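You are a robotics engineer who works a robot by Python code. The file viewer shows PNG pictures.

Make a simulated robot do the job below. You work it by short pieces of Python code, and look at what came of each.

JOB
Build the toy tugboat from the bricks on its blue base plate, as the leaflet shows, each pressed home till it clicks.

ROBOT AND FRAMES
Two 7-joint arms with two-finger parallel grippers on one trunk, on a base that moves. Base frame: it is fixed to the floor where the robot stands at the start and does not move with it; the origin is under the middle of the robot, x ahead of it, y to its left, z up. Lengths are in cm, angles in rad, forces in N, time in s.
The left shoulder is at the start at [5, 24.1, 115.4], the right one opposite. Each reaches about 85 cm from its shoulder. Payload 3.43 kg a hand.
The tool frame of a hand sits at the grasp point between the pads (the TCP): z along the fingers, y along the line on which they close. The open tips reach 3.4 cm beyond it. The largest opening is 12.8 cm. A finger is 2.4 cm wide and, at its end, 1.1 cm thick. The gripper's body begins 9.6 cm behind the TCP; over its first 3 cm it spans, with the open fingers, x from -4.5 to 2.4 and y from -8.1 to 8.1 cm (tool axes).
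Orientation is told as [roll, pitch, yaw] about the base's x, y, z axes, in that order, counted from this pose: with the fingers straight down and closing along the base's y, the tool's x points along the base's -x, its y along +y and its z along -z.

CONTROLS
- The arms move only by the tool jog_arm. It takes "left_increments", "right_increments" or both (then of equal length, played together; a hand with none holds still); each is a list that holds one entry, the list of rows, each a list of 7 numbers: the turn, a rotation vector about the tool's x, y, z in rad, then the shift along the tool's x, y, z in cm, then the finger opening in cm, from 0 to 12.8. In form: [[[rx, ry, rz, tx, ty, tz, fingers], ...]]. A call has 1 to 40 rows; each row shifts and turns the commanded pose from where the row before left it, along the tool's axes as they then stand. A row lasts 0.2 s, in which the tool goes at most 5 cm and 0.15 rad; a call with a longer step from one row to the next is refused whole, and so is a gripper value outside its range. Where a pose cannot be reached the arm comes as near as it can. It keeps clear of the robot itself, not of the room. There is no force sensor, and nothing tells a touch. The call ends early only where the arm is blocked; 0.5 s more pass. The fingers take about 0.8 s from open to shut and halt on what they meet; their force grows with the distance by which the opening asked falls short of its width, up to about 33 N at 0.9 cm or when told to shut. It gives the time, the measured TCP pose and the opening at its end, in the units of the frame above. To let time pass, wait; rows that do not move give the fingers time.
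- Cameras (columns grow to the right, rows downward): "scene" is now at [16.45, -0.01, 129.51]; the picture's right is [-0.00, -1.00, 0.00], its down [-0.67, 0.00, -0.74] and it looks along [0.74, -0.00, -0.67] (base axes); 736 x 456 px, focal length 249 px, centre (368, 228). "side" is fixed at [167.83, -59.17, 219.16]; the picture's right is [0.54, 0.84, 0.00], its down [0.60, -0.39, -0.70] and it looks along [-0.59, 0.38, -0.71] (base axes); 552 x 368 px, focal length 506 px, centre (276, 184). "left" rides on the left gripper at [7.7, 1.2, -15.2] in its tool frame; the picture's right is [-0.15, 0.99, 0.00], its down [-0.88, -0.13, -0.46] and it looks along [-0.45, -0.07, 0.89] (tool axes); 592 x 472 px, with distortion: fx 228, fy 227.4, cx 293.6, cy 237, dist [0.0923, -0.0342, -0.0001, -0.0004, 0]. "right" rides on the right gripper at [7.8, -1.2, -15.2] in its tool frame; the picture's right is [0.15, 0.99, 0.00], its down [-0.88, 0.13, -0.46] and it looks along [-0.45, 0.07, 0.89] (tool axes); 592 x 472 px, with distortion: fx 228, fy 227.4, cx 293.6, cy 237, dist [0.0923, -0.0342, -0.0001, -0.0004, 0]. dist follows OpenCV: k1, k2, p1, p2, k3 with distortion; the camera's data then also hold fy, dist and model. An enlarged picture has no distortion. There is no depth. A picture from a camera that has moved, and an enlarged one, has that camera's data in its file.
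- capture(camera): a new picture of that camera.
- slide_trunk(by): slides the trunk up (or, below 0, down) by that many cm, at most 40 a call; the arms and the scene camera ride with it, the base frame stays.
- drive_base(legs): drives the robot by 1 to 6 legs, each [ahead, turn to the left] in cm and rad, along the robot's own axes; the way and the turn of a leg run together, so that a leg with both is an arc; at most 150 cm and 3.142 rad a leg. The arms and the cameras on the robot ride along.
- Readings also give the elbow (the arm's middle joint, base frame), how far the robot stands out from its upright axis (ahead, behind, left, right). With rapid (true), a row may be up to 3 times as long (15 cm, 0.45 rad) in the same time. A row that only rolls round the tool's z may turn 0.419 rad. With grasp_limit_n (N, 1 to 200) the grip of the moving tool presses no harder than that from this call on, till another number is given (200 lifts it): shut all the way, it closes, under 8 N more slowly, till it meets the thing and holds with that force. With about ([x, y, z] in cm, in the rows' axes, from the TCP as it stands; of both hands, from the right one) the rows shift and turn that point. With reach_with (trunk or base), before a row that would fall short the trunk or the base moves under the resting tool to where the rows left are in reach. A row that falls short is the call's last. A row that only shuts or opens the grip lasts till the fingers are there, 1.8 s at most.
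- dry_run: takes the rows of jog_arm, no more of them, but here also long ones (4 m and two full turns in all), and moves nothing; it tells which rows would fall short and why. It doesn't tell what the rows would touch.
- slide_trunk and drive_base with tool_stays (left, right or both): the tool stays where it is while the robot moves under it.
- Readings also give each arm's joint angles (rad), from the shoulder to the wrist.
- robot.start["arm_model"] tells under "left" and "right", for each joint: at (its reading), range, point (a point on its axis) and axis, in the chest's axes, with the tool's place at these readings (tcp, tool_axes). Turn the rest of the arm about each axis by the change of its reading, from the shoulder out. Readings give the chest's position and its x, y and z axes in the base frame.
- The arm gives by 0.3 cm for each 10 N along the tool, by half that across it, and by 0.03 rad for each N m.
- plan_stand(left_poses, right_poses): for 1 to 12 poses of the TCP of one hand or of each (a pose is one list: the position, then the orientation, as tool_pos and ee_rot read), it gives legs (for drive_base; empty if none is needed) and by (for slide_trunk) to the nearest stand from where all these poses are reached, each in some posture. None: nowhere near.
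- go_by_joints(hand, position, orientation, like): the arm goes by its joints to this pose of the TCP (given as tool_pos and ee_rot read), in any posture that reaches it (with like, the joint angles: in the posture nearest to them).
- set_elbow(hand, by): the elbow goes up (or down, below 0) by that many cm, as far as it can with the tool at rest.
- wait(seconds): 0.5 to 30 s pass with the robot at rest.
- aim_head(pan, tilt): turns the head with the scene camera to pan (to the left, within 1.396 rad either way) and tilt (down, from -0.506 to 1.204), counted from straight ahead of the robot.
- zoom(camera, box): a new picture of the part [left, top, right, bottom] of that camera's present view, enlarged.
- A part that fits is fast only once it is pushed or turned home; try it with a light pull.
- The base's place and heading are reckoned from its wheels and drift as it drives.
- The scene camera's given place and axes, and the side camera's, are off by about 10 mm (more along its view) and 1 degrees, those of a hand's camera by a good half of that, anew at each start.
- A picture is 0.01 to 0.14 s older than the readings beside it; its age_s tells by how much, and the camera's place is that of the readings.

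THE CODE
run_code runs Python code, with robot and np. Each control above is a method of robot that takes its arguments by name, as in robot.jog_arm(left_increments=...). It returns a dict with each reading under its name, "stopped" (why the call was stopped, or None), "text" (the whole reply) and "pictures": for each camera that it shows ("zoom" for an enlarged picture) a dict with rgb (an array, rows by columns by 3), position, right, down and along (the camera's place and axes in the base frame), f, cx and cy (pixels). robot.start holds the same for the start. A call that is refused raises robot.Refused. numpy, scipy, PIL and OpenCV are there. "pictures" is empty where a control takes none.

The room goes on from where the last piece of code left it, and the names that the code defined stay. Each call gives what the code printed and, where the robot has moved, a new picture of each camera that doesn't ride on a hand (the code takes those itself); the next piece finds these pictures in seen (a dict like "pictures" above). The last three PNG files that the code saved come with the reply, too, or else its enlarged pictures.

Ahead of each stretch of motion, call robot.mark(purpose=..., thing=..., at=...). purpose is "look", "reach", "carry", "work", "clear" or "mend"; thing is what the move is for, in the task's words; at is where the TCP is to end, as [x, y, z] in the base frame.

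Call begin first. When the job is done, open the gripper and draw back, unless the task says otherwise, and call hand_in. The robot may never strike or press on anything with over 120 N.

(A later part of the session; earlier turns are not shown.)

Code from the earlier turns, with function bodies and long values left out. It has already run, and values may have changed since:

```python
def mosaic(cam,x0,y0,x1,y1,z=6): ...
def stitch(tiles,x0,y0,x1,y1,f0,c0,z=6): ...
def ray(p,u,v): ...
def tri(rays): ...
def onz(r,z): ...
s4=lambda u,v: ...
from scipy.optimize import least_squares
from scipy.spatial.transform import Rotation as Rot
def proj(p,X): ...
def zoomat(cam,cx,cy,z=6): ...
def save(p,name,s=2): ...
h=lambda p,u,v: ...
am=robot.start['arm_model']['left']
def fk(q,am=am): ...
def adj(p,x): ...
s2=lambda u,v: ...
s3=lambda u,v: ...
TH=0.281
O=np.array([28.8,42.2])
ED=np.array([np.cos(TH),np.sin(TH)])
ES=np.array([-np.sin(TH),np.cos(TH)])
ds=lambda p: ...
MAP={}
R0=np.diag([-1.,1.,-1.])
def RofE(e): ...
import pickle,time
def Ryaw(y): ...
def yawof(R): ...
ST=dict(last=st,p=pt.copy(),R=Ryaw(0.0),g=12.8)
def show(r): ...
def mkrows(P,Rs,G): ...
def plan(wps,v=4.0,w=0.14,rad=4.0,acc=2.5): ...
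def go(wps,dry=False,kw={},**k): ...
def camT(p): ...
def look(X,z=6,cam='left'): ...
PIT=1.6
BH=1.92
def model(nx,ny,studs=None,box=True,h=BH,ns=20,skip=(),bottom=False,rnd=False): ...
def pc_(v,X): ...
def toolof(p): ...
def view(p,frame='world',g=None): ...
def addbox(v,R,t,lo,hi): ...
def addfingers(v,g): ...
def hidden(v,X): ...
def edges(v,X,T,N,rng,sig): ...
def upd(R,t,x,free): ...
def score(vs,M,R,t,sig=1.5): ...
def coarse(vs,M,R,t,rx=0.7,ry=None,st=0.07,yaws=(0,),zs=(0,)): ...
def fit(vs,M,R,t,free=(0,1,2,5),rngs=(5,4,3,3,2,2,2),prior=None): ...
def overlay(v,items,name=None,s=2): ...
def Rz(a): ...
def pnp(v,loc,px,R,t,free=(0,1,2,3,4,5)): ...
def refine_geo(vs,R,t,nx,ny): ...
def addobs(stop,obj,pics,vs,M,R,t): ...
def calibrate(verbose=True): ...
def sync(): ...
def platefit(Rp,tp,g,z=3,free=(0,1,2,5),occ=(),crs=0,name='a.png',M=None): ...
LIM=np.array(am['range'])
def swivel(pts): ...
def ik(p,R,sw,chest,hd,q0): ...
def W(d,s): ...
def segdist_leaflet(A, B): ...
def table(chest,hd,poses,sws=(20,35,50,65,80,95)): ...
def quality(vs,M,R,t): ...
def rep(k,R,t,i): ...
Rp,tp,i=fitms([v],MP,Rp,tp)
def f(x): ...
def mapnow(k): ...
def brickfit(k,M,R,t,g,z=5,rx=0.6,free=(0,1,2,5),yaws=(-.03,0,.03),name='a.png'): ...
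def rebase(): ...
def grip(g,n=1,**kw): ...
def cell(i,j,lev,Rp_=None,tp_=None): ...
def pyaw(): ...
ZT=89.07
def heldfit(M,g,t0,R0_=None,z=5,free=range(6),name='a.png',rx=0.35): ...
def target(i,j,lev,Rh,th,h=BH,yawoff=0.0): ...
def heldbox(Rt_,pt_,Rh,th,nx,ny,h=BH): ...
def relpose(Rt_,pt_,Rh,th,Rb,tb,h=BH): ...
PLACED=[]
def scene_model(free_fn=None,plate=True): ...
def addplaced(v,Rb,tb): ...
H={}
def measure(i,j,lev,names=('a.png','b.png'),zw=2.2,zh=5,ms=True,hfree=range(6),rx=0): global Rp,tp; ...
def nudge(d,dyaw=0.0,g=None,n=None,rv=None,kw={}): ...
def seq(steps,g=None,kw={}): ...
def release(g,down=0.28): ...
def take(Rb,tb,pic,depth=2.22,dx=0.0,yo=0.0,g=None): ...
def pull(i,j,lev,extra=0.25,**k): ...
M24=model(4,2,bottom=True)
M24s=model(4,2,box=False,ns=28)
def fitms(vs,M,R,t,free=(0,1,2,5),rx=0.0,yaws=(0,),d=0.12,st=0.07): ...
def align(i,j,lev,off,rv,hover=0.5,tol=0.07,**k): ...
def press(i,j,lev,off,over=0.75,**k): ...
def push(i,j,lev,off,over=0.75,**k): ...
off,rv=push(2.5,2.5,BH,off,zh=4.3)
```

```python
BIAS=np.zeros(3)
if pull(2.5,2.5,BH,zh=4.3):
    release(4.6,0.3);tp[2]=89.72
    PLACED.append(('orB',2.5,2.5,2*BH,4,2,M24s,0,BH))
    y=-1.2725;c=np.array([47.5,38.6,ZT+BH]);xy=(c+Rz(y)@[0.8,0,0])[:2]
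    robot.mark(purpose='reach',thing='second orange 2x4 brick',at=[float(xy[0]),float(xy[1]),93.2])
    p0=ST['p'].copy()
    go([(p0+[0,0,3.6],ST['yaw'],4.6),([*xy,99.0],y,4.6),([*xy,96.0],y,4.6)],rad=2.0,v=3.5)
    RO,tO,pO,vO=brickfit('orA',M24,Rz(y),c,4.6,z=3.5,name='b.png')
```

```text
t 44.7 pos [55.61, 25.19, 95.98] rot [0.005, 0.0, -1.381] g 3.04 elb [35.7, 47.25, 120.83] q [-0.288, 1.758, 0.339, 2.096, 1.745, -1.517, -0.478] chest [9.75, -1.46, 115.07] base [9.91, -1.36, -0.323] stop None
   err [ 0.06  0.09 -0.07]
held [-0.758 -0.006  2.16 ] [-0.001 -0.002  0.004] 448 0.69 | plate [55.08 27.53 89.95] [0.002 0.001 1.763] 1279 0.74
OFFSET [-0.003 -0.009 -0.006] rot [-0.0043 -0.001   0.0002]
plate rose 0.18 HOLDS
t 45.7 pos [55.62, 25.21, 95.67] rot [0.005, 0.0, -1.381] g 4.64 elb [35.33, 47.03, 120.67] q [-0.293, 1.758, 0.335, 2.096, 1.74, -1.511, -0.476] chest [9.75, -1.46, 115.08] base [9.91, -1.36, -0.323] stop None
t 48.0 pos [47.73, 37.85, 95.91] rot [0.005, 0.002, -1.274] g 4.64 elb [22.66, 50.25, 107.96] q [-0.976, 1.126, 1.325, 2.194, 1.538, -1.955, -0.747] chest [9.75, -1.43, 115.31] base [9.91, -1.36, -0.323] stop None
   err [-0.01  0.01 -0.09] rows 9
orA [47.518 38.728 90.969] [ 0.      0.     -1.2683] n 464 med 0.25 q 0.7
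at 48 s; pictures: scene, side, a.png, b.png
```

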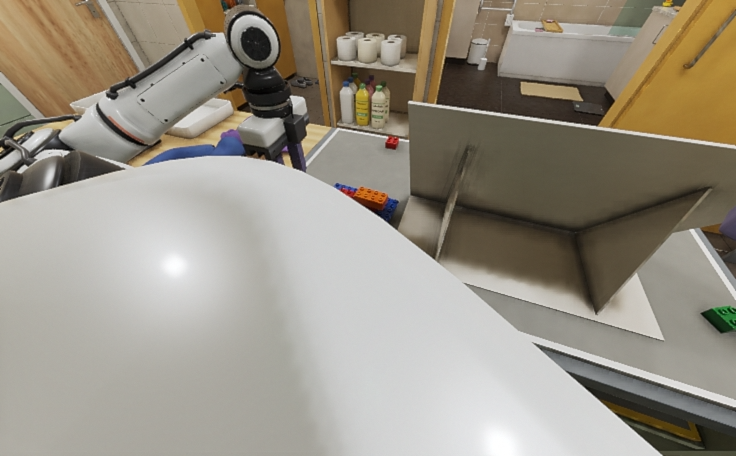

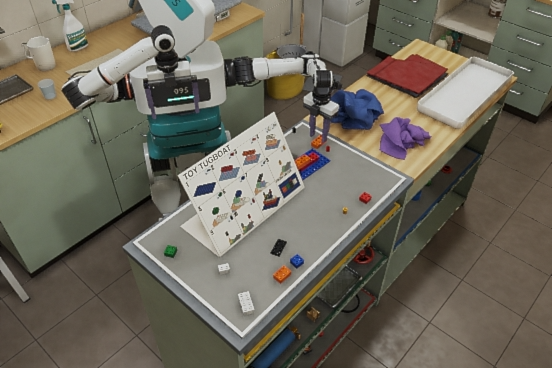

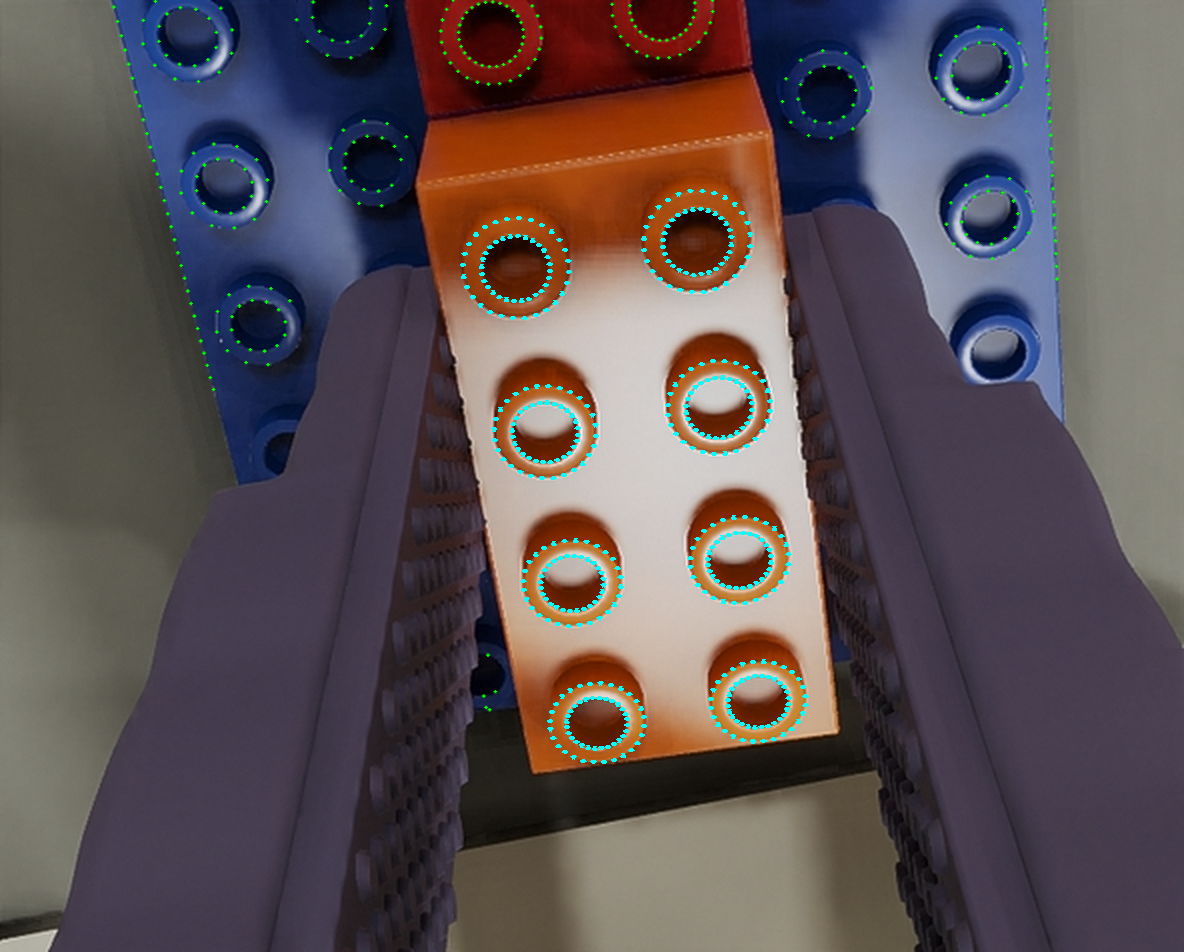

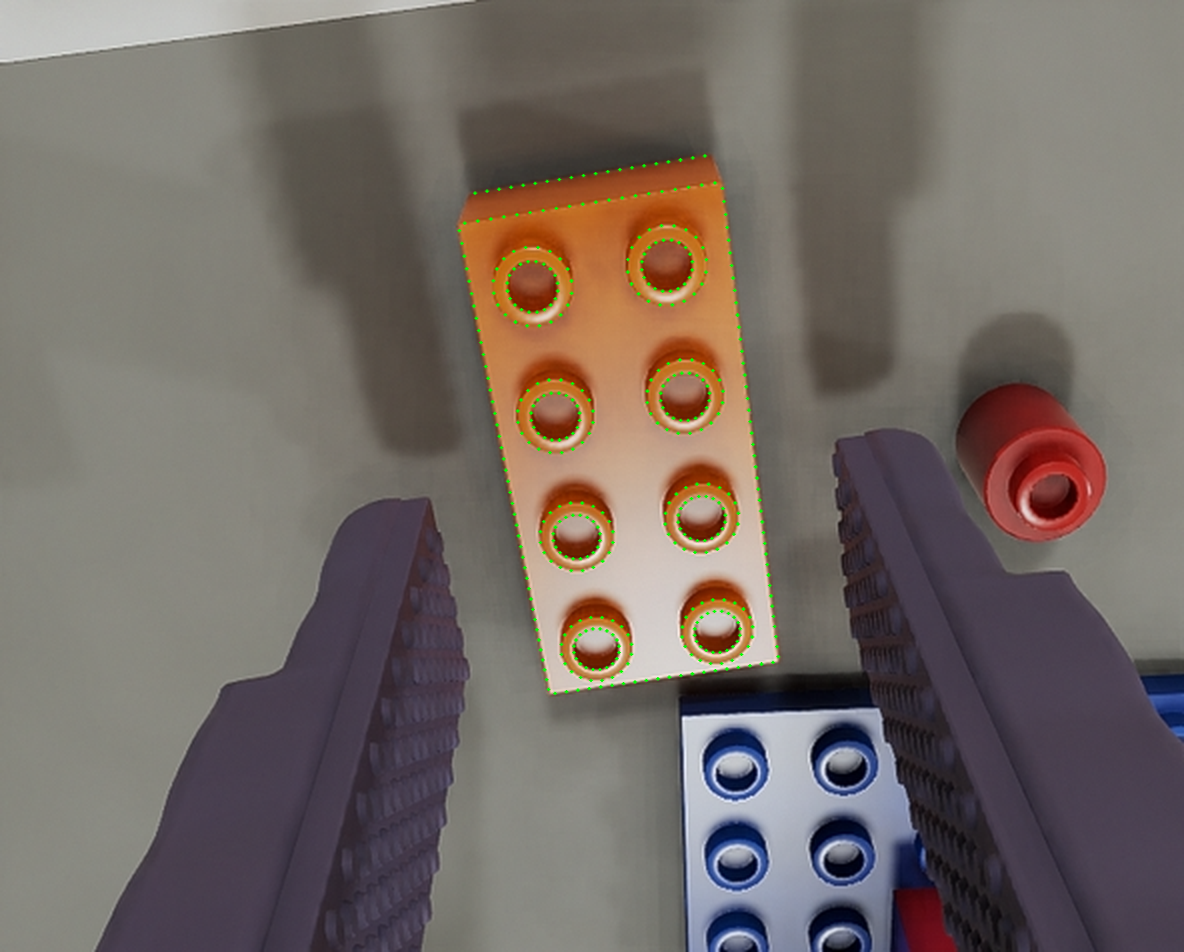

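```python
MR=model(1,1,rnd=True,ns=36)
xy,_=mapnow('rr');Rr,tr_,i=fitms([vO],MR,np.eye(3),np.array([*xy,ZT+BH]),rx=0.6,free=(0,1));rep('red round',Rr,tr_,i);RRpos=tr_.copy()
take(RO,tO,pO,dx=0.8)
Rh,th,ph,vh=heldfit(M24s,3.2,[0.8,0,2.2],z=4.0,name=None)
H.clear();H.update(name='second orange 2x4 brick',M=M24s,R=Rh,t=th,nx=4,ny=2,h=BH,yo=0)
pT,RT=target(6.5+0.3/PIT,2.5,BH+0.85,R0,th)
robot.mark(purpose='carry',thing=H['name'],at=list(map(float,target(6.5,2.5,BH,R0,th)[0])))
p0=ST['p'].copy()
go([(p0+[0,0,4.8],ST['yaw'],0),(pT+[0,0,1.2]+Rp@[0.8,0,0],pyaw(),0),(pT,pyaw(),0)],v=3.0,rad=2.0)
off,rv=measure(6.5,2.5,BH,zh=4.0)
```

```text
red round [52.836 39.138 90.99 ] [0. 0. 0.] n 65 med 0.28 q 0.64
t 49.8 pos [47.85, 37.83, 93.22] rot [0.005, 0.002, -1.266] g 3.04 elb [21.61, 50.04, 107.87] q [-0.993, 1.094, 1.25, 2.203, 1.477, -1.881, -0.759] chest [9.75, -1.43, 115.31] base [9.91, -1.36, -0.323] stop None
held [ 0.807 -0.008  2.22 ] rot [-0.0015 -0.0005 -0.0029] 446 0.25 0.7
t 51.9 pos [54.66, 30.26, 96.73] rot [0.005, -0.002, -1.375] g 3.04 elb [32.02, 49.39, 114.11] q [-0.944, 1.489, 1.148, 2.082, 1.627, -1.768, -0.604] chest [9.75, -1.43, 115.31] base [9.91, -1.36, -0.323] stop None
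   err [0.09 0.08 0.1 ] rows 8
held [ 0.8   -0.008  2.23 ] [-0.    -0.002 -0.002] 446 0.69 | plate [55.18 27.53 89.77] [-0.    -0.002  1.764] 1628 0.72
OFFSET [ 0.341 -0.027  0.765] rot [-0.0018  0.0044 -0.0008]
at 52 s; pictures: scene, side, a.png, b.png
```

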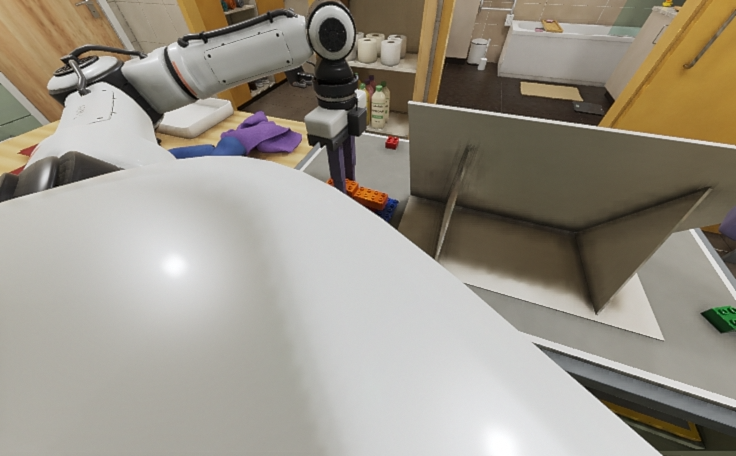

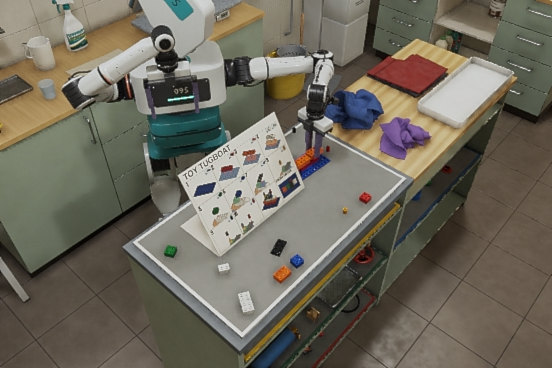

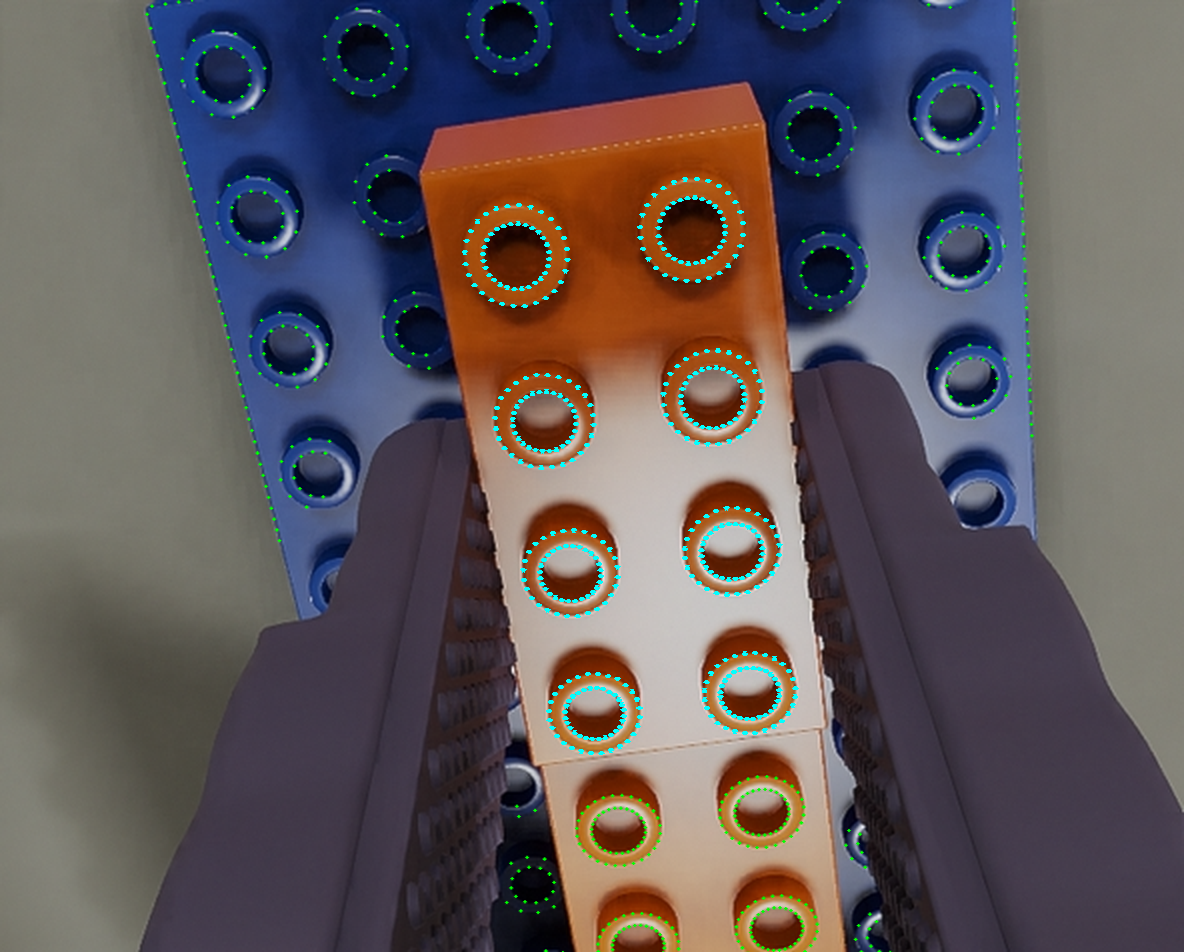

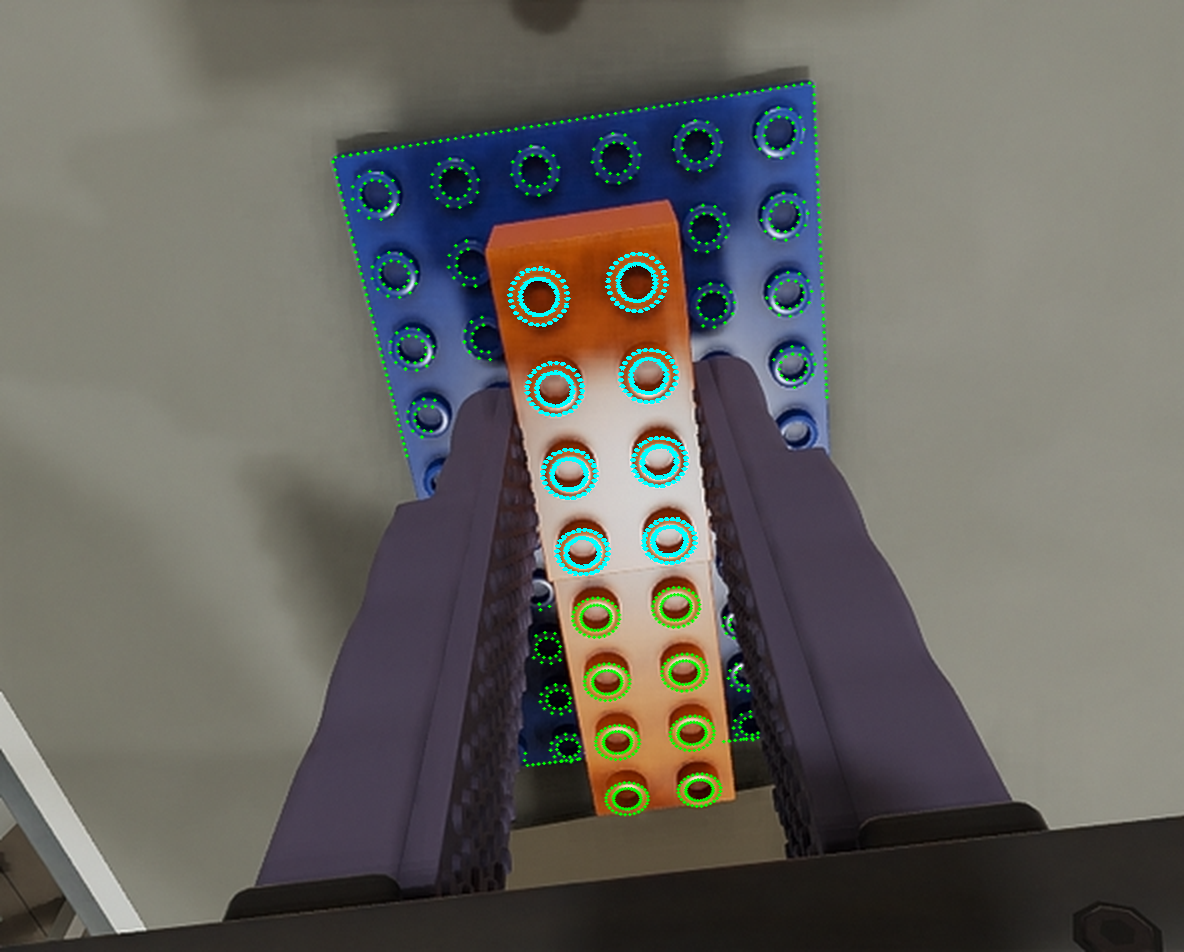

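```python
def sink(i,j,lev,off,rv,**k):
    robot.mark(purpose='work',thing=H['name'],at=list(map(float,ST['p']-[0,0,off[2]])))
    zc=off[2]
    for it in range(4):
        e=off-BIAS
        if it==0: seq([[-e[0],-e[1],-max(0,zc-0.46)],[0,0,0.33-min(zc,0.46)]])
        else: seq([[-e[0],-e[1],0.1],[0,0,-0.1-(0.04 if np.abs(e[:2]).max()<0.045 else 0)]])
        off,rv=measure(i,j,lev,names=(None,None),**k)
        if np.abs((off-BIAS)[:2]).max()<0.04 and off[2]<0.40: return off,rv,True
    return off,rv,False
def seat(i,j,lev,off,rv,over=0.75,**k):
    off,rv=align(i,j,lev,off,rv,tol=0.12,**k)
    off,rv,ok=sink(i,j,lev,off,rv,**k)
    if ok: off,rv=push(i,j,lev,off,over=over,**k)
    else: print('not entered')
    return off,rv
off,rv=seat(6.5,2.5,BH,off,rv,zh=4.0)
```

```text
t 52.5 pos [54.65, 29.78, 96.38] rot [0.005, -0.002, -1.375] g 3.04 elb [32.07, 49.16, 114.37] q [-0.948, 1.497, 1.14, 2.089, 1.627, -1.756, -0.592] chest [9.76, -1.44, 115.31] base [9.91, -1.36, -0.323] stop None
   err [ 0.04 -0.06  0.01]
held [ 0.805 -0.007  2.216] [ 0.    -0.    -0.002] 447 0.69 | plate [55.17 27.64 89.73] [-0.001 -0.002  1.765] 1604 0.72
OFFSET [-0.042  0.026  0.548] rot [-0.0025  0.0008 -0.0008]
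t 53.2 pos [54.7, 29.99, 96.11] rot [0.006, -0.003, -1.375] g 3.04 elb [31.93, 49.42, 114.31] q [-0.949, 1.492, 1.136, 2.087, 1.621, -1.749, -0.597] chest [9.74, -1.44, 115.31] base [9.91, -1.36, -0.323] stop None
   err [ 0.07  0.1  -0.04]
held [ 0.803 -0.007  2.221] [ 0.001 -0.    -0.002] 447 0.68 | plate [55.23 27.49 89.77] [ 0.    -0.     1.762] 1611 0.72
OFFSET [-0.006  0.004  0.345] rot [-0.0038  0.0039  0.0004]
t 54.2 pos [54.57, 29.85, 95.79] rot [0.009, 0.001, -1.375] g 3.04 elb [31.93, 49.42, 114.31] q [-0.953, 1.492, 1.124, 2.091, 1.609, -1.737, -0.595] chest [9.79, -1.47, 115.21] base [9.91, -1.36, -0.323] stop None
   err [-0.06 -0.04  0.74]
held [ 0.801 -0.008  2.222] [ 0.     0.    -0.002] 446 0.68 | plate [55.13 27.62 89.78] [-0.001 -0.     1.765] 1621 0.72
OFFSET [-0.01  -0.    -0.012] rot [-0.0073 -0.0016  0.0004]
at 54 s; pictures: scene, side, a.png
```

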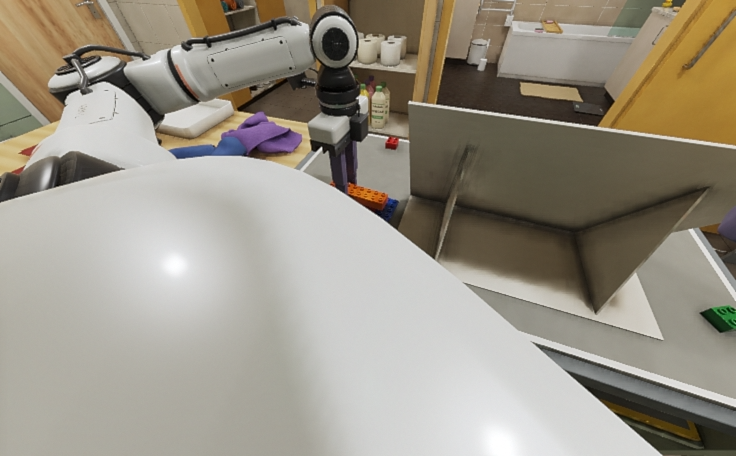

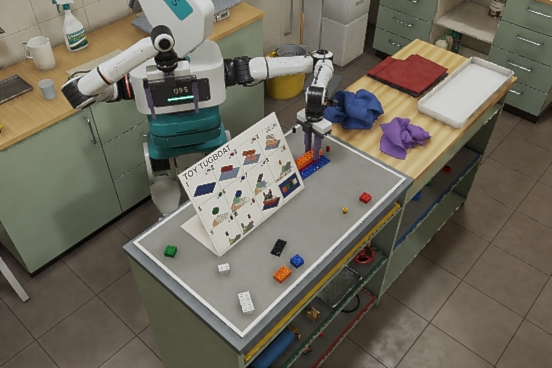

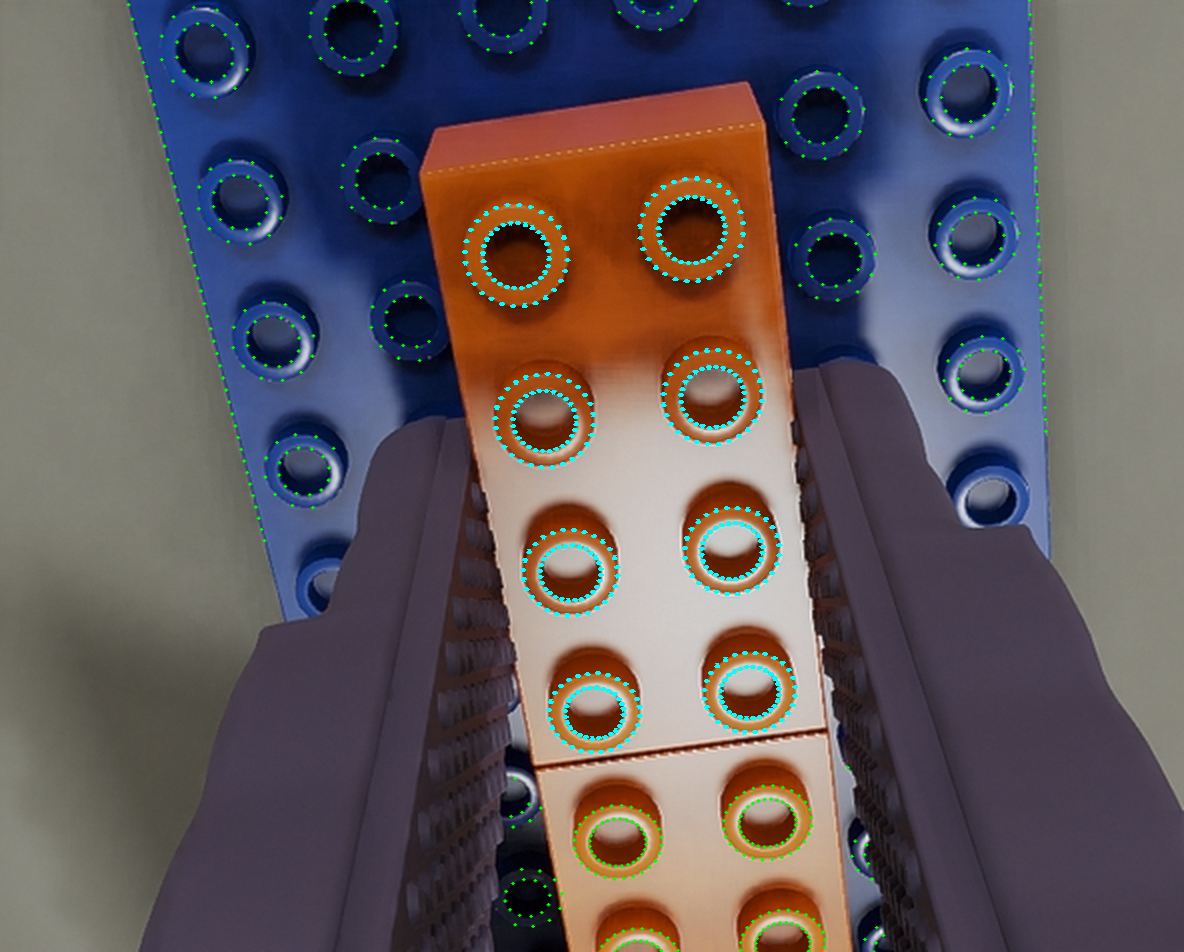

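```python
AX=np.array(am['axis']);AX/=np.linalg.norm(AX,axis=1)[:,None];PT=np.array(am['point']);AT=np.array(am['at']);TCP0=np.array(am['tcp']);TR0=np.array(am['tool_axes']).T
u_,_,v_=np.linalg.svd(TR0);TR0=u_@v_
KS=[np.array([[0,-a[2],a[1]],[a[2],0,-a[0]],[-a[1],a[0],0]]) for a in AX];KS2=[k@k for k in KS]
def fkj(q):
    R=np.eye(3);t=np.zeros(3);pts=np.zeros((7,3));ax=np.zeros((7,3))
    for i in range(7):
        pts[i]=R@PT[i]+t;ax[i]=R@AX[i];d=q[i]-AT[i];Ri=np.eye(3)+np.sin(d)*KS[i]+(1-np.cos(d))*KS2[i]
        t=t+R@(PT[i]-Ri@PT[i]);R=R@Ri
    p=R@TCP0+t;return p,R@TR0,pts,np.r_[np.cross(ax,p-pts).T/30,ax.T]
def rlog(R): return 0.5*np.array([R[2,1]-R[1,2],R[0,2]-R[2,0],R[1,0]-R[0,1]])
def track(q,P,Rs,chest,hd,Wt=np.ones(7),sub=2):
    Rb=Rz(hd);q=np.array(q,float);out=[];p0,Rq,_,_=fkj(q)
    for p,R in zip(P,Rs):
        pl=Rb.T@(p-chest);Rl=Rb.T@R
        for it in range(10):
            pp,RR,pts,J=fkj(q);e=np.r_[(pl-pp)/30,rlog(Rl@RR.T)];n=np.linalg.norm(e)
            if n<1e-3: break
            if n>0.04: e*=0.04/n
            w=1/Wt.copy()
            for k in range(3):
                dq=w*(J.T@np.linalg.solve((J*w)@J.T+1e-4*np.eye(6),e));bad=((q+dq<LIM[:,0])|(q+dq>LIM[:,1]))&(w>0)
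                if not bad.any(): break
                w[bad]=0
            q=np.clip(q+dq,LIM[:,0],LIM[:,1])
        pp,RR,pts,J=fkj(q);out.append((q.copy(),pts@Rb.T+chest,np.linalg.norm(pl-pp)+30*np.linalg.norm(rlog(Rl@RR.T))))
    return out
def simplan(q,chest,hd,wps,y0=None,**k):
    p,R,_,_=fkj(np.array(q));sv=dict(ST);R=Rz(hd)@R;y=yawof(R)
    if y0 is not None: y+=2*np.pi*round((y0-y)/(2*np.pi))
    ST.update(p=Rz(hd)@p+chest,R=R,yaw=y)
    try: P,Rs,G,_=plan([(a,b,0) for a,b in wps],v=1.5,w=0.06,acc=0.6)
    finally: ST.update(sv)
    return track(q,P,Rs,chest,hd,**k)
c1=np.array([9.8,-1.4,115.35]);h1=-0.325
DATA=[([-0.279,2.365,0.784,1.834,2.4,-1.663,0.738],np.array([-.12,.02,115.4]),0,[([56,31,106],-.6)],[-0.953,2.543,0.888,1.148,2.152,-1.532,-0.241]),
([-0.251,1.609,0.703,1.936,1.778,-1.97,0.147],c1,h1,[([66.3,30.15,99.5],-.77),([66.3,30.15,96.2],-.77)],[-0.682,1.937,0.571,1.59,1.855,-1.421,-0.227]),
([-0.733,1.929,0.548,1.614,1.833,-1.344,-0.218],c1,h1,[([66.1,30.15,96.8],-.77),([55.6,25,96.6],-1.39),([55.6,25,94.8],-1.39)],[-0.515,1.695,0.562,2.105,1.679,-1.55,-0.466]),
([-0.52,1.688,0.534,2.103,1.66,-1.525,-0.473],c1,h1,[([55.6,25,98.3],-1.39),([76.1,44.5,98.5],-.74),([76.1,44.5,96],-.74)],[-1.152,2.166,0.686,0.621,2.138,-1.466,-0.908]),
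([-1.178,2.154,0.644,0.672,2.173,-1.391,-0.867],c1,h1,[([76,44.3,97.8],-.72),([54.8,30.9,97.8],-1.39),([54.8,30.4,94.8],-1.39)],[-0.248,1.372,0.483,2.082,1.508,-1.864,-0.634]),
([-0.25,1.382,0.443,2.093,1.499,-1.824,-0.606],c1,h1,[([54.8,29.9,98.3],-1.38),([71.2,40.3,98.5],-1.4),([71.2,40.3,96],-1.4)],[-0.761,2.012,0.459,1.168,2.0,-1.386,-1.258]),
([-0.817,1.997,0.457,1.182,1.998,-1.321,-1.265],c1,h1,[([71,40.4,98],-1.4),([55.6,25.3,98],-1.39),([55.6,25.3,96.6],-1.39)],[-0.278,1.752,0.353,2.086,1.758,-1.543,-0.494]),
([-0.293,1.758,0.335,2.096,1.74,-1.511,-0.476],c1,h1,[([55.6,25.2,99.3],-1.38),([47.7,37.85,99],-1.27),([47.7,37.85,96],-1.27)],[-0.976,1.126,1.325,2.194,1.538,-1.955,-0.747]),
([-0.993,1.094,1.25,2.203,1.477,-1.881,-0.759],c1,h1,[([47.8,37.8,98],-1.27),([54.5,31,97.9],-1.375),([54.66,30.26,96.7],-1.375)],[-0.944,1.489,1.148,2.082,1.627,-1.768,-0.604])]
for q,c,hd,w,qe in DATA:
    o=simplan(q,c,hd,w)[-1];print((o[0]-qe).round(2),'sw start %.0f pred %.0f real %.0f'%tuple(np.degrees(swivel(fkj(np.array(a))[2])) for a in (q,o[0],qe)),round(o[2],2))
```

```text
[ 0.01  0.02 -0.04 -0.01  0.03  0.02 -0.01] sw start 62 pred 58 real 60 0.01
[-0.02 -0.01  0.02  0.01 -0.01 -0.01  0.01] sw start 104 pred 73 real 73 0.03
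[ 0.01  0.01 -0.02 -0.01  0.01  0.01 -0.01] sw start 71 pred 85 real 86 0.03
[ 0.    0.01 -0.01 -0.01  0.01 -0.   -0.  ] sw start 85 pred 56 real 57 0.0
[-0.07  0.03  0.05 -0.    0.02  0.03  0.  ] sw start 54 pred 104 real 106 0.03
[-0.02 -0.    0.02 -0.01 -0.   -0.01 -0.  ] sw start 105 pred 64 real 64 0.0
[ 0.    0.   -0.02  0.   -0.    0.01 -0.  ] sw start 62 pred 83 real 84 0.04
[-0.01  0.    0.   -0.    0.    0.01  0.  ] sw start 82 pred 110 real 111 0.04
[-0.05  0.    0.04 -0.    0.    0.   -0.  ] sw start 108 pred 98 real 99 0.04
at 54 s; pictures: none, as the robot has not moved
```

```python
def leafdist(X):
    X=np.atleast_2d(X);d=(X[:,:2]-O)@ED;s=(X[:,:2]-O)@ES;e=np.array([13.5-28.2,116.2-89.07]);L=np.linalg.norm(e);e/=L
    a=np.clip((d-28.2)*e[0]+(X[:,2]-89.07)*e[1],0,L);ds_=s-np.clip(s,-74.6,-31.6)
    r=np.sqrt((d-28.2-a*e[0])**2+(X[:,2]-89.07-a*e[1])**2+ds_**2)
    # the two struts behind the board
    return r
GP=np.array([[x,y,z] for x in (-2.6,2.6) for y in (-8.1,-4,0,4,8.1) for z in (-9.6,-13)]+[[-4.6,y,z] for y in (-2,2) for z in (-9.6,-14)]+[[x,y,z] for x in (6,11.5) for y in (-2,4.5) for z in (-13.5,-21)]+[[x,y,z] for x in (-1.2,1.2) for y in (-4,4) for z in (3.4,-3)]+[[3.8*np.cos(a),3.8*np.sin(a),-17] for a in np.arange(8)*np.pi/4])
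tt_=np.linspace(0,1,14)[:,None]
def clear(q,pts,chest,hd):
    S,E,Wr=pts[1],pts[3],pts[5];p,R,_,_=fkj(q);p=Rz(hd)@p+chest;R=Rz(hd)@R
    return np.array([leafdist(S+tt_*(E-S)).min()-5,min(leafdist(E+tt_*(Wr-E)).min()-4.5,leafdist(E)[0]-6.5),leafdist(Wr)[0]-5.5,leafdist(GP@R.T+p).min()])
def T3(d,s,z): return np.array([*W(d,s),z])
PY=-1.378
def tours():
    pl=lambda i,lev: cell(i,2.5,0)*[1,1,0]+[0,0,89.72+lev+4.14]
    t={}
    def behind(k,pos,y,i,lev,z=93.2):
        P=pl(i,lev);hz=max(P[2]+3.5,102)
        out=[(P*[1,1,0]+[0,0,hz],PY),(T3(36,-24,hz+1),PY),(np.r_[pos,hz],y),(np.r_[pos,z],y)]
        back=[(np.r_[pos,hz],y),(T3(36,-24,hz+1),PY),(P*[1,1,0]+[0,0,hz],PY),(P,PY)]
        t[k]=(out,back)
    behind('white',MAP['white'][:2],-0.26,4.5,2*BH)
    behind('slope',np.array([81.6,-22.3]),-0.24,7.2,2*BH)
    P=pl(3.5,3*BH);g=MAP['green'][:2]
    t['green']=([(P+[0,0,6],PY),(T3(21,-19,124),PY),(np.r_[W(15.5,-86),124],GY),(np.r_[W(15.5,-86),104],GY),(np.r_[g,98],GY),(np.r_[g,93.2],GY)],
                [(np.r_[g,98],GY),(np.r_[W(15.5,-86),104],GY),(np.r_[W(15.5,-86),124],GY),(T3(21,-21,124),PY),(P,PY)])
    behind('blue',MAP['blue'][:2],-1.43,5.5,3*BH)
    behind('blkpl',MAP['blkpl'][:2],-2.54,5.5,4*BH,z=92.6)
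    return t
def evalstand(d,s,rel,zc=123,sw=40,keys=None,verbose=False,q=None):
    chest=T3(d,s,zc);hd=TH+np.radians(rel);T=tours();res={}
    for k in keys or T:
        out,back=T[k]
        if q is None or RESET:
            q0,e,_=ik(out[0][0],Ryaw(PY),np.radians(sw),chest,hd,np.array([0.5,2.2,0.3,1.3,2.4,-1.2,-0.5]))
            if e>0.3: res[k]='noIK';continue
            q=q0
        o=simplan(q,chest,hd,out+back,y0=PY);q=o[-1][0]
        C=np.array([clear(a,b,chest,hd) for a,b,_ in o]);res[k]=(round(max(x[2] for x in o),1),C.min(0).round(0).tolist(),int(np.degrees(swivel(fkj(q)[2]))))
    return res
GY=-0.83+np.pi;GY=-2.40;RESET=True
t0=time.time()
for rel,d,s in [(-45,-27.5,-72),(-60,-27.5,-66),(-75,-27.5,-58),(-90,-27.5,-50),(-60,-27.5,-60),(-75,-27.5,-52)]:
    print(rel,s,evalstand(d,s,rel,sw=30))
print(time.time()-t0)
```

```text
-45 -72 {'white': (np.float64(2.8), [8.0, 8.0, 8.0, 6.0], 41), 'slope': (np.float64(0.0), [12.0, 10.0, 12.0, 4.0], 40), 'green': (np.float64(1.6), [11.0, 4.0, 4.0, 2.0], 86), 'blue': (np.float64(0.0), [8.0, 10.0, 10.0, 8.0], 29), 'blkpl': (np.float64(0.0), [10.0, 11.0, 11.0, 8.0], 29)}
-60 -66 {'white': 'noIK', 'slope': 'noIK', 'green': 'noIK', 'blue': 'noIK', 'blkpl': 'noIK'}
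-75 -58 {'white': 'noIK', 'slope': 'noIK', 'green': 'noIK', 'blue': 'noIK', 'blkpl': 'noIK'}
-90 -50 {'white': 'noIK', 'slope': 'noIK', 'green': 'noIK', 'blue': 'noIK', 'blkpl': 'noIK'}
-60 -60 {'white': 'noIK', 'slope': 'noIK', 'green': 'noIK', 'blue': 'noIK', 'blkpl': 'noIK'}
-75 -52 {'white': 'noIK', 'slope': 'noIK', 'green': 'noIK', 'blue': 'noIK', 'blkpl': 'noIK'}
4.842059850692749
at 54 s; pictures: none, as the robot has not moved
```

```python
def ikfast(p,R,sw,chest,hd,q0):
    Rb=Rz(hd);pl=Rb.T@(np.array(p)-chest);Rl=Rb.T@R
    def f(q):
        t,Rq,pts,_=fkj(q);return np.r_[(t-pl),30*Rot.from_matrix(Rl.T@Rq).as_rotvec(),10*(swivel(pts)-sw)]
    r=least_squares(f,np.clip(q0,LIM[:,0]+1e-3,LIM[:,1]-1e-3),bounds=(LIM[:,0],LIM[:,1]),max_nfev=60)
    return r.x,np.linalg.norm(r.fun),fkj(r.x)[2]@Rb.T+chest
ik=ikfast
def fmt(res): return ' '.join('%s:%s'%(k,v if isinstance(v,str) else '%.1f/%s/%d'%(v[0],','.join('%d'%c for c in v[1]),v[2])) for k,v in res.items())
for rel,ss in [(-45,(-72,-76,-80)),(-52,(-66,-70,-74,-78)),(-60,(-62,-66,-70,-74)),(-70,(-62,-66,-70))]:
    for s in ss:
        sws=[sw for sw in (20,30,40,50,60,75) if ik(cell(4.5,2.5,0)*[1,1,0]+[0,0,102],Ryaw(PY),np.radians(sw),T3(-27.5,s,123),TH+np.radians(rel),np.array([0.5,2.2,0.3,1.3,2.4,-1.2,-0.5]))[1]<0.3]
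        print(rel,s,sws,fmt(evalstand(-27.5,s,rel,sw=sws[0])) if sws else '')
```

```text
-45 -72 [20, 30, 40, 50, 60, 75] white:2.7/8,8,8,6/41 slope:0.0/12,10,12,4/40 green:14.0/11,4,4,2/86 blue:0.0/9,10,10,8/19 blkpl:0.0/11,11,11,8/19
-45 -76 [20, 30, 40, 50, 60, 75] white:0.6/8,7,8,6/34 slope:0.0/12,8,12,4/38 green:0.0/12,4,4,2/87 blue:0.0/8,9,10,8/19 blkpl:0.0/11,10,11,8/19
-45 -80 [20, 30, 40, 50, 60, 75] white:0.0/8,6,8,6/27 slope:0.0/9,6,12,4/36 green:1.3/13,4,4,2/88 blue:0.0/8,8,10,8/19 blkpl:0.0/10,9,11,8/19
-52 -66 [20] white:2.0/7,8,8,6/26 slope:0.0/11,11,12,4/43 green:noIK blue:0.0/9,10,10,8/19 blkpl:noIK
-52 -70 [20, 30, 40] white:0.0/7,8,8,6/33 slope:0.0/12,9,12,4/42 green:noIK blue:0.0/9,10,10,8/19 blkpl:0.0/11,11,11,8/19
-52 -74 [20, 30, 40, 50, 60] white:0.0/8,7,8,6/31 slope:0.0/12,8,12,4/41 green:31.1/12,1,4,2/124 blue:0.0/9,9,10,8/19 blkpl:0.0/11,10,11,8/19
-52 -78 [20, 30, 40, 50, 60, 75] white:0.0/9,6,8,6/30 slope:0.0/9,6,12,4/40 green:17.6/13,4,4,2/92 blue:0.0/8,8,10,8/19 blkpl:0.0/11,9,11,8/19
-60 -62 [] 
-60 -66 [] 
-60 -70 [] 
-60 -74 [20] white:0.0/9,7,8,6/28 slope:0.0/10,7,12,4/44 green:noIK blue:0.0/9,8,10,8/19 blkpl:0.0/11,10,11,8/19
-70 -62 [] 
-70 -66 [] 
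-70 -70 []
at 54 s; pictures: none, as the robot has not moved
```

```python
_tours=tours
def tours():
    t=_tours();P=cell(3.5,2.5,0)*[1,1,0]+[0,0,89.72+3*BH+4.14];g=MAP['green'][:2];hz=103
    t['green']=([(P*[1,1,0]+[0,0,hz],PY),(T3(36,-24,hz+1),PY),(T3(36,-86,hz),GY),(T3(16,-87,hz),GY),(np.r_[g,97],GY),(np.r_[g,93.2],GY)],
       [(np.r_[g,97],GY),(T3(16,-87,hz),GY),(T3(36,-86,hz),GY),(T3(36,-24,hz+1),PY),(P*[1,1,0]+[0,0,hz],PY),(P,PY)])
    return t
import builtins
_plan=plan
for GY in (-2.40,-0.83-np.pi,0.74,-0.83):
    for rel,s in [(-45,-77),(-50,-75)]:
        print(round(GY,2),rel,s,fmt(evalstand(-27.5,s,rel,sw=35,keys=['green'])))
GY=-2.40;RESET=False
for rel,d,s in [(-47,-27.5,-76),(-47,-29,-76),(-44,-28.5,-78),(-50,-27.5,-74),(-50,-28.5,-78)]:
    print(rel,d,s,fmt(evalstand(d,s,rel,sw=30)))
```

```text
-2.4 -45 -77 green:0.0/11,4,4,2/39
-2.4 -50 -75 green:0.0/11,4,4,2/38
-3.97 -45 -77 green:0.0/-3,-4,4,3/124
-3.97 -50 -75 green:0.5/-5,-6,4,3/124
0.74 -45 -77 green:0.0/7,4,4,2/56
0.74 -50 -75 green:0.0/9,4,4,2/58
-0.83 -45 -77 green:0.0/9,4,4,0/49
-0.83 -50 -75 green:0.0/10,4,4,0/50
-47 -27.5 -76 white:0.0/8,7,8,6/31 slope:0.0/12,8,9,4/39 green:0.0/11,4,4,2/39 blue:0.0/6,8,9,5/42 blkpl:0.0/6,6,11,8/42
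-47 -29 -76 white:1.2/8,7,8,6/29 slope:0.0/11,8,9,4/36 green:0.0/11,4,4,2/37 blue:0.0/7,8,9,5/39 blkpl:0.0/6,6,11,8/40
-44 -28.5 -78 white:1.2/8,7,8,6/31 slope:0.0/10,7,9,4/35 green:0.0/11,4,4,2/37 blue:0.0/7,8,9,5/40 blkpl:0.0/6,5,11,8/41
-50 -27.5 -74 white:0.0/8,7,8,6/31 slope:0.0/12,8,9,4/40 green:0.0/10,4,4,2/40 blue:0.0/6,9,9,5/43 blkpl:0.0/7,8,11,8/43
-50 -28.5 -78 white:0.0/8,6,8,6/29 slope:0.0/9,6,9,4/37 green:0.0/10,4,4,2/36 blue:0.0/6,8,9,5/38 blkpl:0.0/9,8,11,8/38
at 54 s; pictures: none, as the robot has not moved
```

```python
if pull(6.5,2.5,BH,zh=4.0):
    release(4.8,0.3);tp[2]=89.72
    PLACED.append(('orA',6.5,2.5,2*BH,4,2,M24s,0,BH))
r=ST['last'];q=np.array(r['left_joint angles']);chest=np.array(r['chest position']);hd=np.arctan2(r['chest axes'][1][0],r['chest axes'][0][0]);print(hd,ds(chest),r['robot x, y, heading'])
up=[(ST['p']+[0,0,5],PY),(T3(25.5,-20.5,117.5),-1.0)]
o=simplan(q,chest,hd,up,y0=PY);q1=o[-1][0];print(q1.round(2),max(x[2] for x in o),np.degrees(swivel(fkj(q1)[2])),o[-1][1][3],np.array([clear(a,b,chest,hd) for a,b,_ in o]).min(0))
cB=T3(-27.8,-75.5,123);hB=TH+np.radians(-50)
p,R,_,_=fkj(q1);print('hand at B',ds(Rz(hB)@p+cB),yawof(Rz(hB)@R))
RESET=False
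o=simplan(q1,cB,hB,[(np.r_[MAP['white'][:2],102],-0.26),(np.r_[MAP['white'][:2],93.2],-0.26)]+tours()['white'][1],y0=PY);q2=o[-1][0]
print(max(x[2] for x in o),np.array([clear(a,b,cB,hB) for a,b,_ in o]).min(0),np.degrees(swivel(fkj(q2)[2])),q2.round(2))
print(fmt(evalstand(-27.8,-75.5,-50,keys=['slope','green','blue','blkpl'],q=q2)))
```

```text
t 55.0 pos [54.73, 30.08, 96.03] rot [0.005, -0.001, -1.376] g 3.04 elb [32.33, 49.42, 114.24] q [-0.942, 1.492, 1.126, 2.089, 1.618, -1.747, -0.595] chest [9.8, -1.54, 115.29] base [9.91, -1.36, -0.323] stop None
   err [ 0.1   0.19 -0.06]
held [ 0.805 -0.007  2.213] [ 0.001  0.002 -0.002] 446 0.68 | plate [55.23 27.65 89.89] [0.006 0.002 1.764] 1605 0.71
OFFSET [-0.002 -0.    -0.001] rot [-0.0077 -0.0032  0.0006]
plate rose 0.11 HOLDS
t 55.9 pos [54.73, 29.99, 95.72] rot [0.003, 0.001, -1.378] g 4.84 elb [32.15, 49.18, 114.25] q [-0.946, 1.494, 1.119, 2.089, 1.614, -1.74, -0.6] chest [9.79, -1.54, 115.31] base [9.91, -1.36, -0.323] stop None
0.32510263848296955 [-30.39422781 -36.75266815] [9.91, -1.36, -0.323]
[-1.15  2.56  1.52  1.34  1.89 -1.64 -0.54] 13.104866981908312 85.73040017076596 [ 25.28946892  45.36966021 126.24646186] [33.96565882 13.52880416 12.52880416 10.06608349]
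hand at B [  20.03459325 -106.13624928] -1.9333654384343868
0.03680038786427525 [-4.99181395 -6.49181395  8.42232042  5.91622799] 128.27062947198334 [-1.04  0.66  1.77  1.32  1.   -1.94 -2.11]
slope:0.0/-5,-6,9,4/129 green:0.5/-4,-6,4,2/124 blue:0.0/-4,-5,9,5/129 blkpl:2.2/-3,-4,11,8/128
at 56 s; pictures: scene, side, a.png
```

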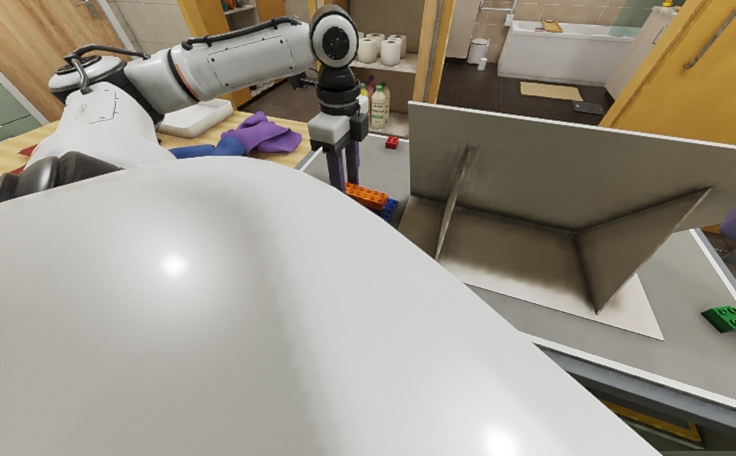

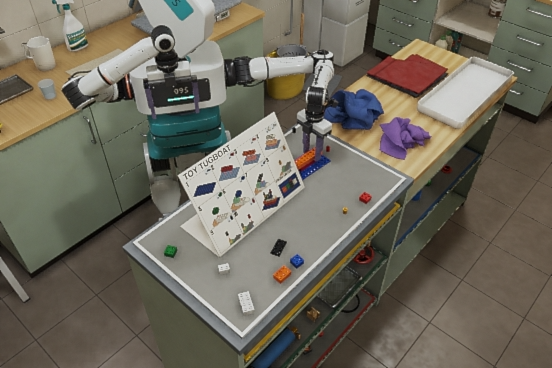

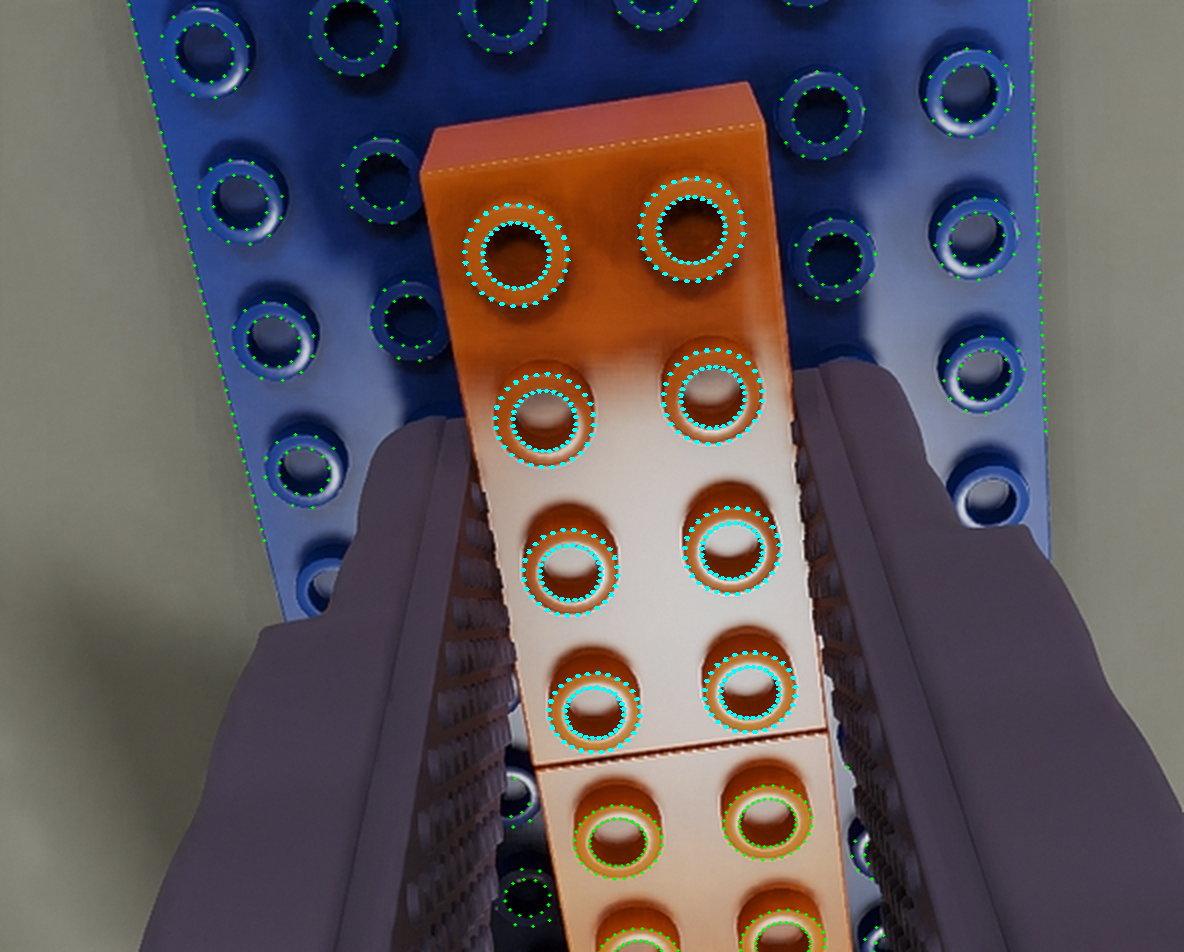

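```python
def now():
    r=ST['last'];a=r['chest axes'][0];return np.array(r['left_joint angles']),np.array(r['chest position']),np.arctan2(a[1],a[0])
q,chest,hd=now()
for end in (T3(25.5,-20.5,117.5),T3(28,-17,117.5),T3(32,-15,117.5)):
    up=[(ST['p']+[0,0,5],PY),(end,-0.6)]
    o=simplan(q,chest,hd,up,y0=PY);q1=o[-1][0];print(q1.round(2),round(max(x[2] for x in o),2),np.degrees(swivel(fkj(q1)[2])).round(),o[-1][1][3].round(),np.array([clear(a,b,chest,hd) for a,b,_ in o]).min(0).round())
    p,R,_,_=fkj(q1);print('  hand at B',ds(Rz(hB)@p+cB).round(),yawof(Rz(hB)@R))
    for sw in (None,45,35,25):
        qq=q1
        if sw: 
            qq,e,pts=ik(end,Ryaw(-0.6),np.radians(sw),chest,hd,q1)
            if e>0.3: print('  ',sw,'noIK');continue
        o=simplan(qq,cB,hB,[(np.r_[MAP['white'][:2],102],-0.26),(np.r_[MAP['white'][:2],93.2],-0.26)]+tours()['white'][1],y0=PY);q2=o[-1][0]
        print('  ',sw,fkj(qq)[2][3][2].round(1),round(max(x[2] for x in o),1),np.array([clear(a,b,cB,hB) for a,b,_ in o]).min(0).round(),np.degrees(swivel(fkj(q2)[2])).round(),fmt(evalstand(-27.8,-75.5,-50,keys=['slope','green','blue','blkpl'],q=q2)))
```

```text
[-0.33  1.97  0.83  1.57  1.99 -2.01  0.05] 0.04 93.0 [ 37.  44. 128.] [22. 11. 10.  8.]
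  hand at B [ 30. -75.] -0.8665090854517743
   None 12.4 0.0 [-5. -6.  8.  6.] 128.0 slope:0.0/-5,-6,9,4/129 green:0.5/-4,-6,4,2/124 blue:0.0/-4,-5,9,5/129 blkpl:2.2/-3,-4,11,8/128
   45 25.1 0.0 [8. 7. 8. 6.] 37.0 slope:0.0/11,8,9,4/39 green:0.0/10,4,4,2/39 blue:0.0/6,8,9,5/41 blkpl:0.0/8,8,11,8/41
   35 noIK
   25 noIK
[-0.26  1.97  0.71  1.46  1.95 -2.01 -0.11] 0.04 93.0 [ 36.  45. 128.] [22. 11. 10.  8.]
  hand at B [ 34. -72.] -0.8665260402338432
   None 12.4 0.0 [-5. -6.  8.  6.] 128.0 slope:0.0/-5,-6,9,4/129 green:0.5/-4,-6,4,2/124 blue:0.0/-4,-5,9,5/129 blkpl:2.2/-3,-4,11,8/128
   45 24.5 0.0 [8. 7. 8. 6.] 36.0 slope:0.0/11,8,9,4/39 green:0.0/10,4,4,2/38 blue:0.0/6,8,9,5/41 blkpl:0.0/8,8,11,8/41
   35 noIK
   25 noIK
[-0.4   2.    0.79  1.26  1.87 -2.01 -0.27] 0.04 92.0 [ 38.  44. 128.] [21. 11. 10.  8.]
  hand at B [ 38. -71.] -0.8665451763970181
   None 12.6 0.0 [-5. -6.  8.  6.] 128.0 slope:0.0/-5,-6,9,4/129 green:0.5/-4,-6,4,2/124 blue:0.0/-4,-5,9,5/129 blkpl:2.2/-3,-4,11,8/128
   45 23.2 0.0 [8. 7. 8. 6.] 36.0 slope:0.0/11,8,9,4/39 green:0.0/10,4,4,2/39 blue:0.0/6,8,9,5/41 blkpl:0.0/8,8,11,8/41
   35 24.8 0.0 [8. 7. 8. 6.] 31.0 slope:0.0/11,8,9,4/39 green:0.0/10,4,4,2/38 blue:0.0/6,8,9,5/41 blkpl:0.0/8,8,11,8/41
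   25 noIK
at 56 s; pictures: none, as the robot has not moved
```

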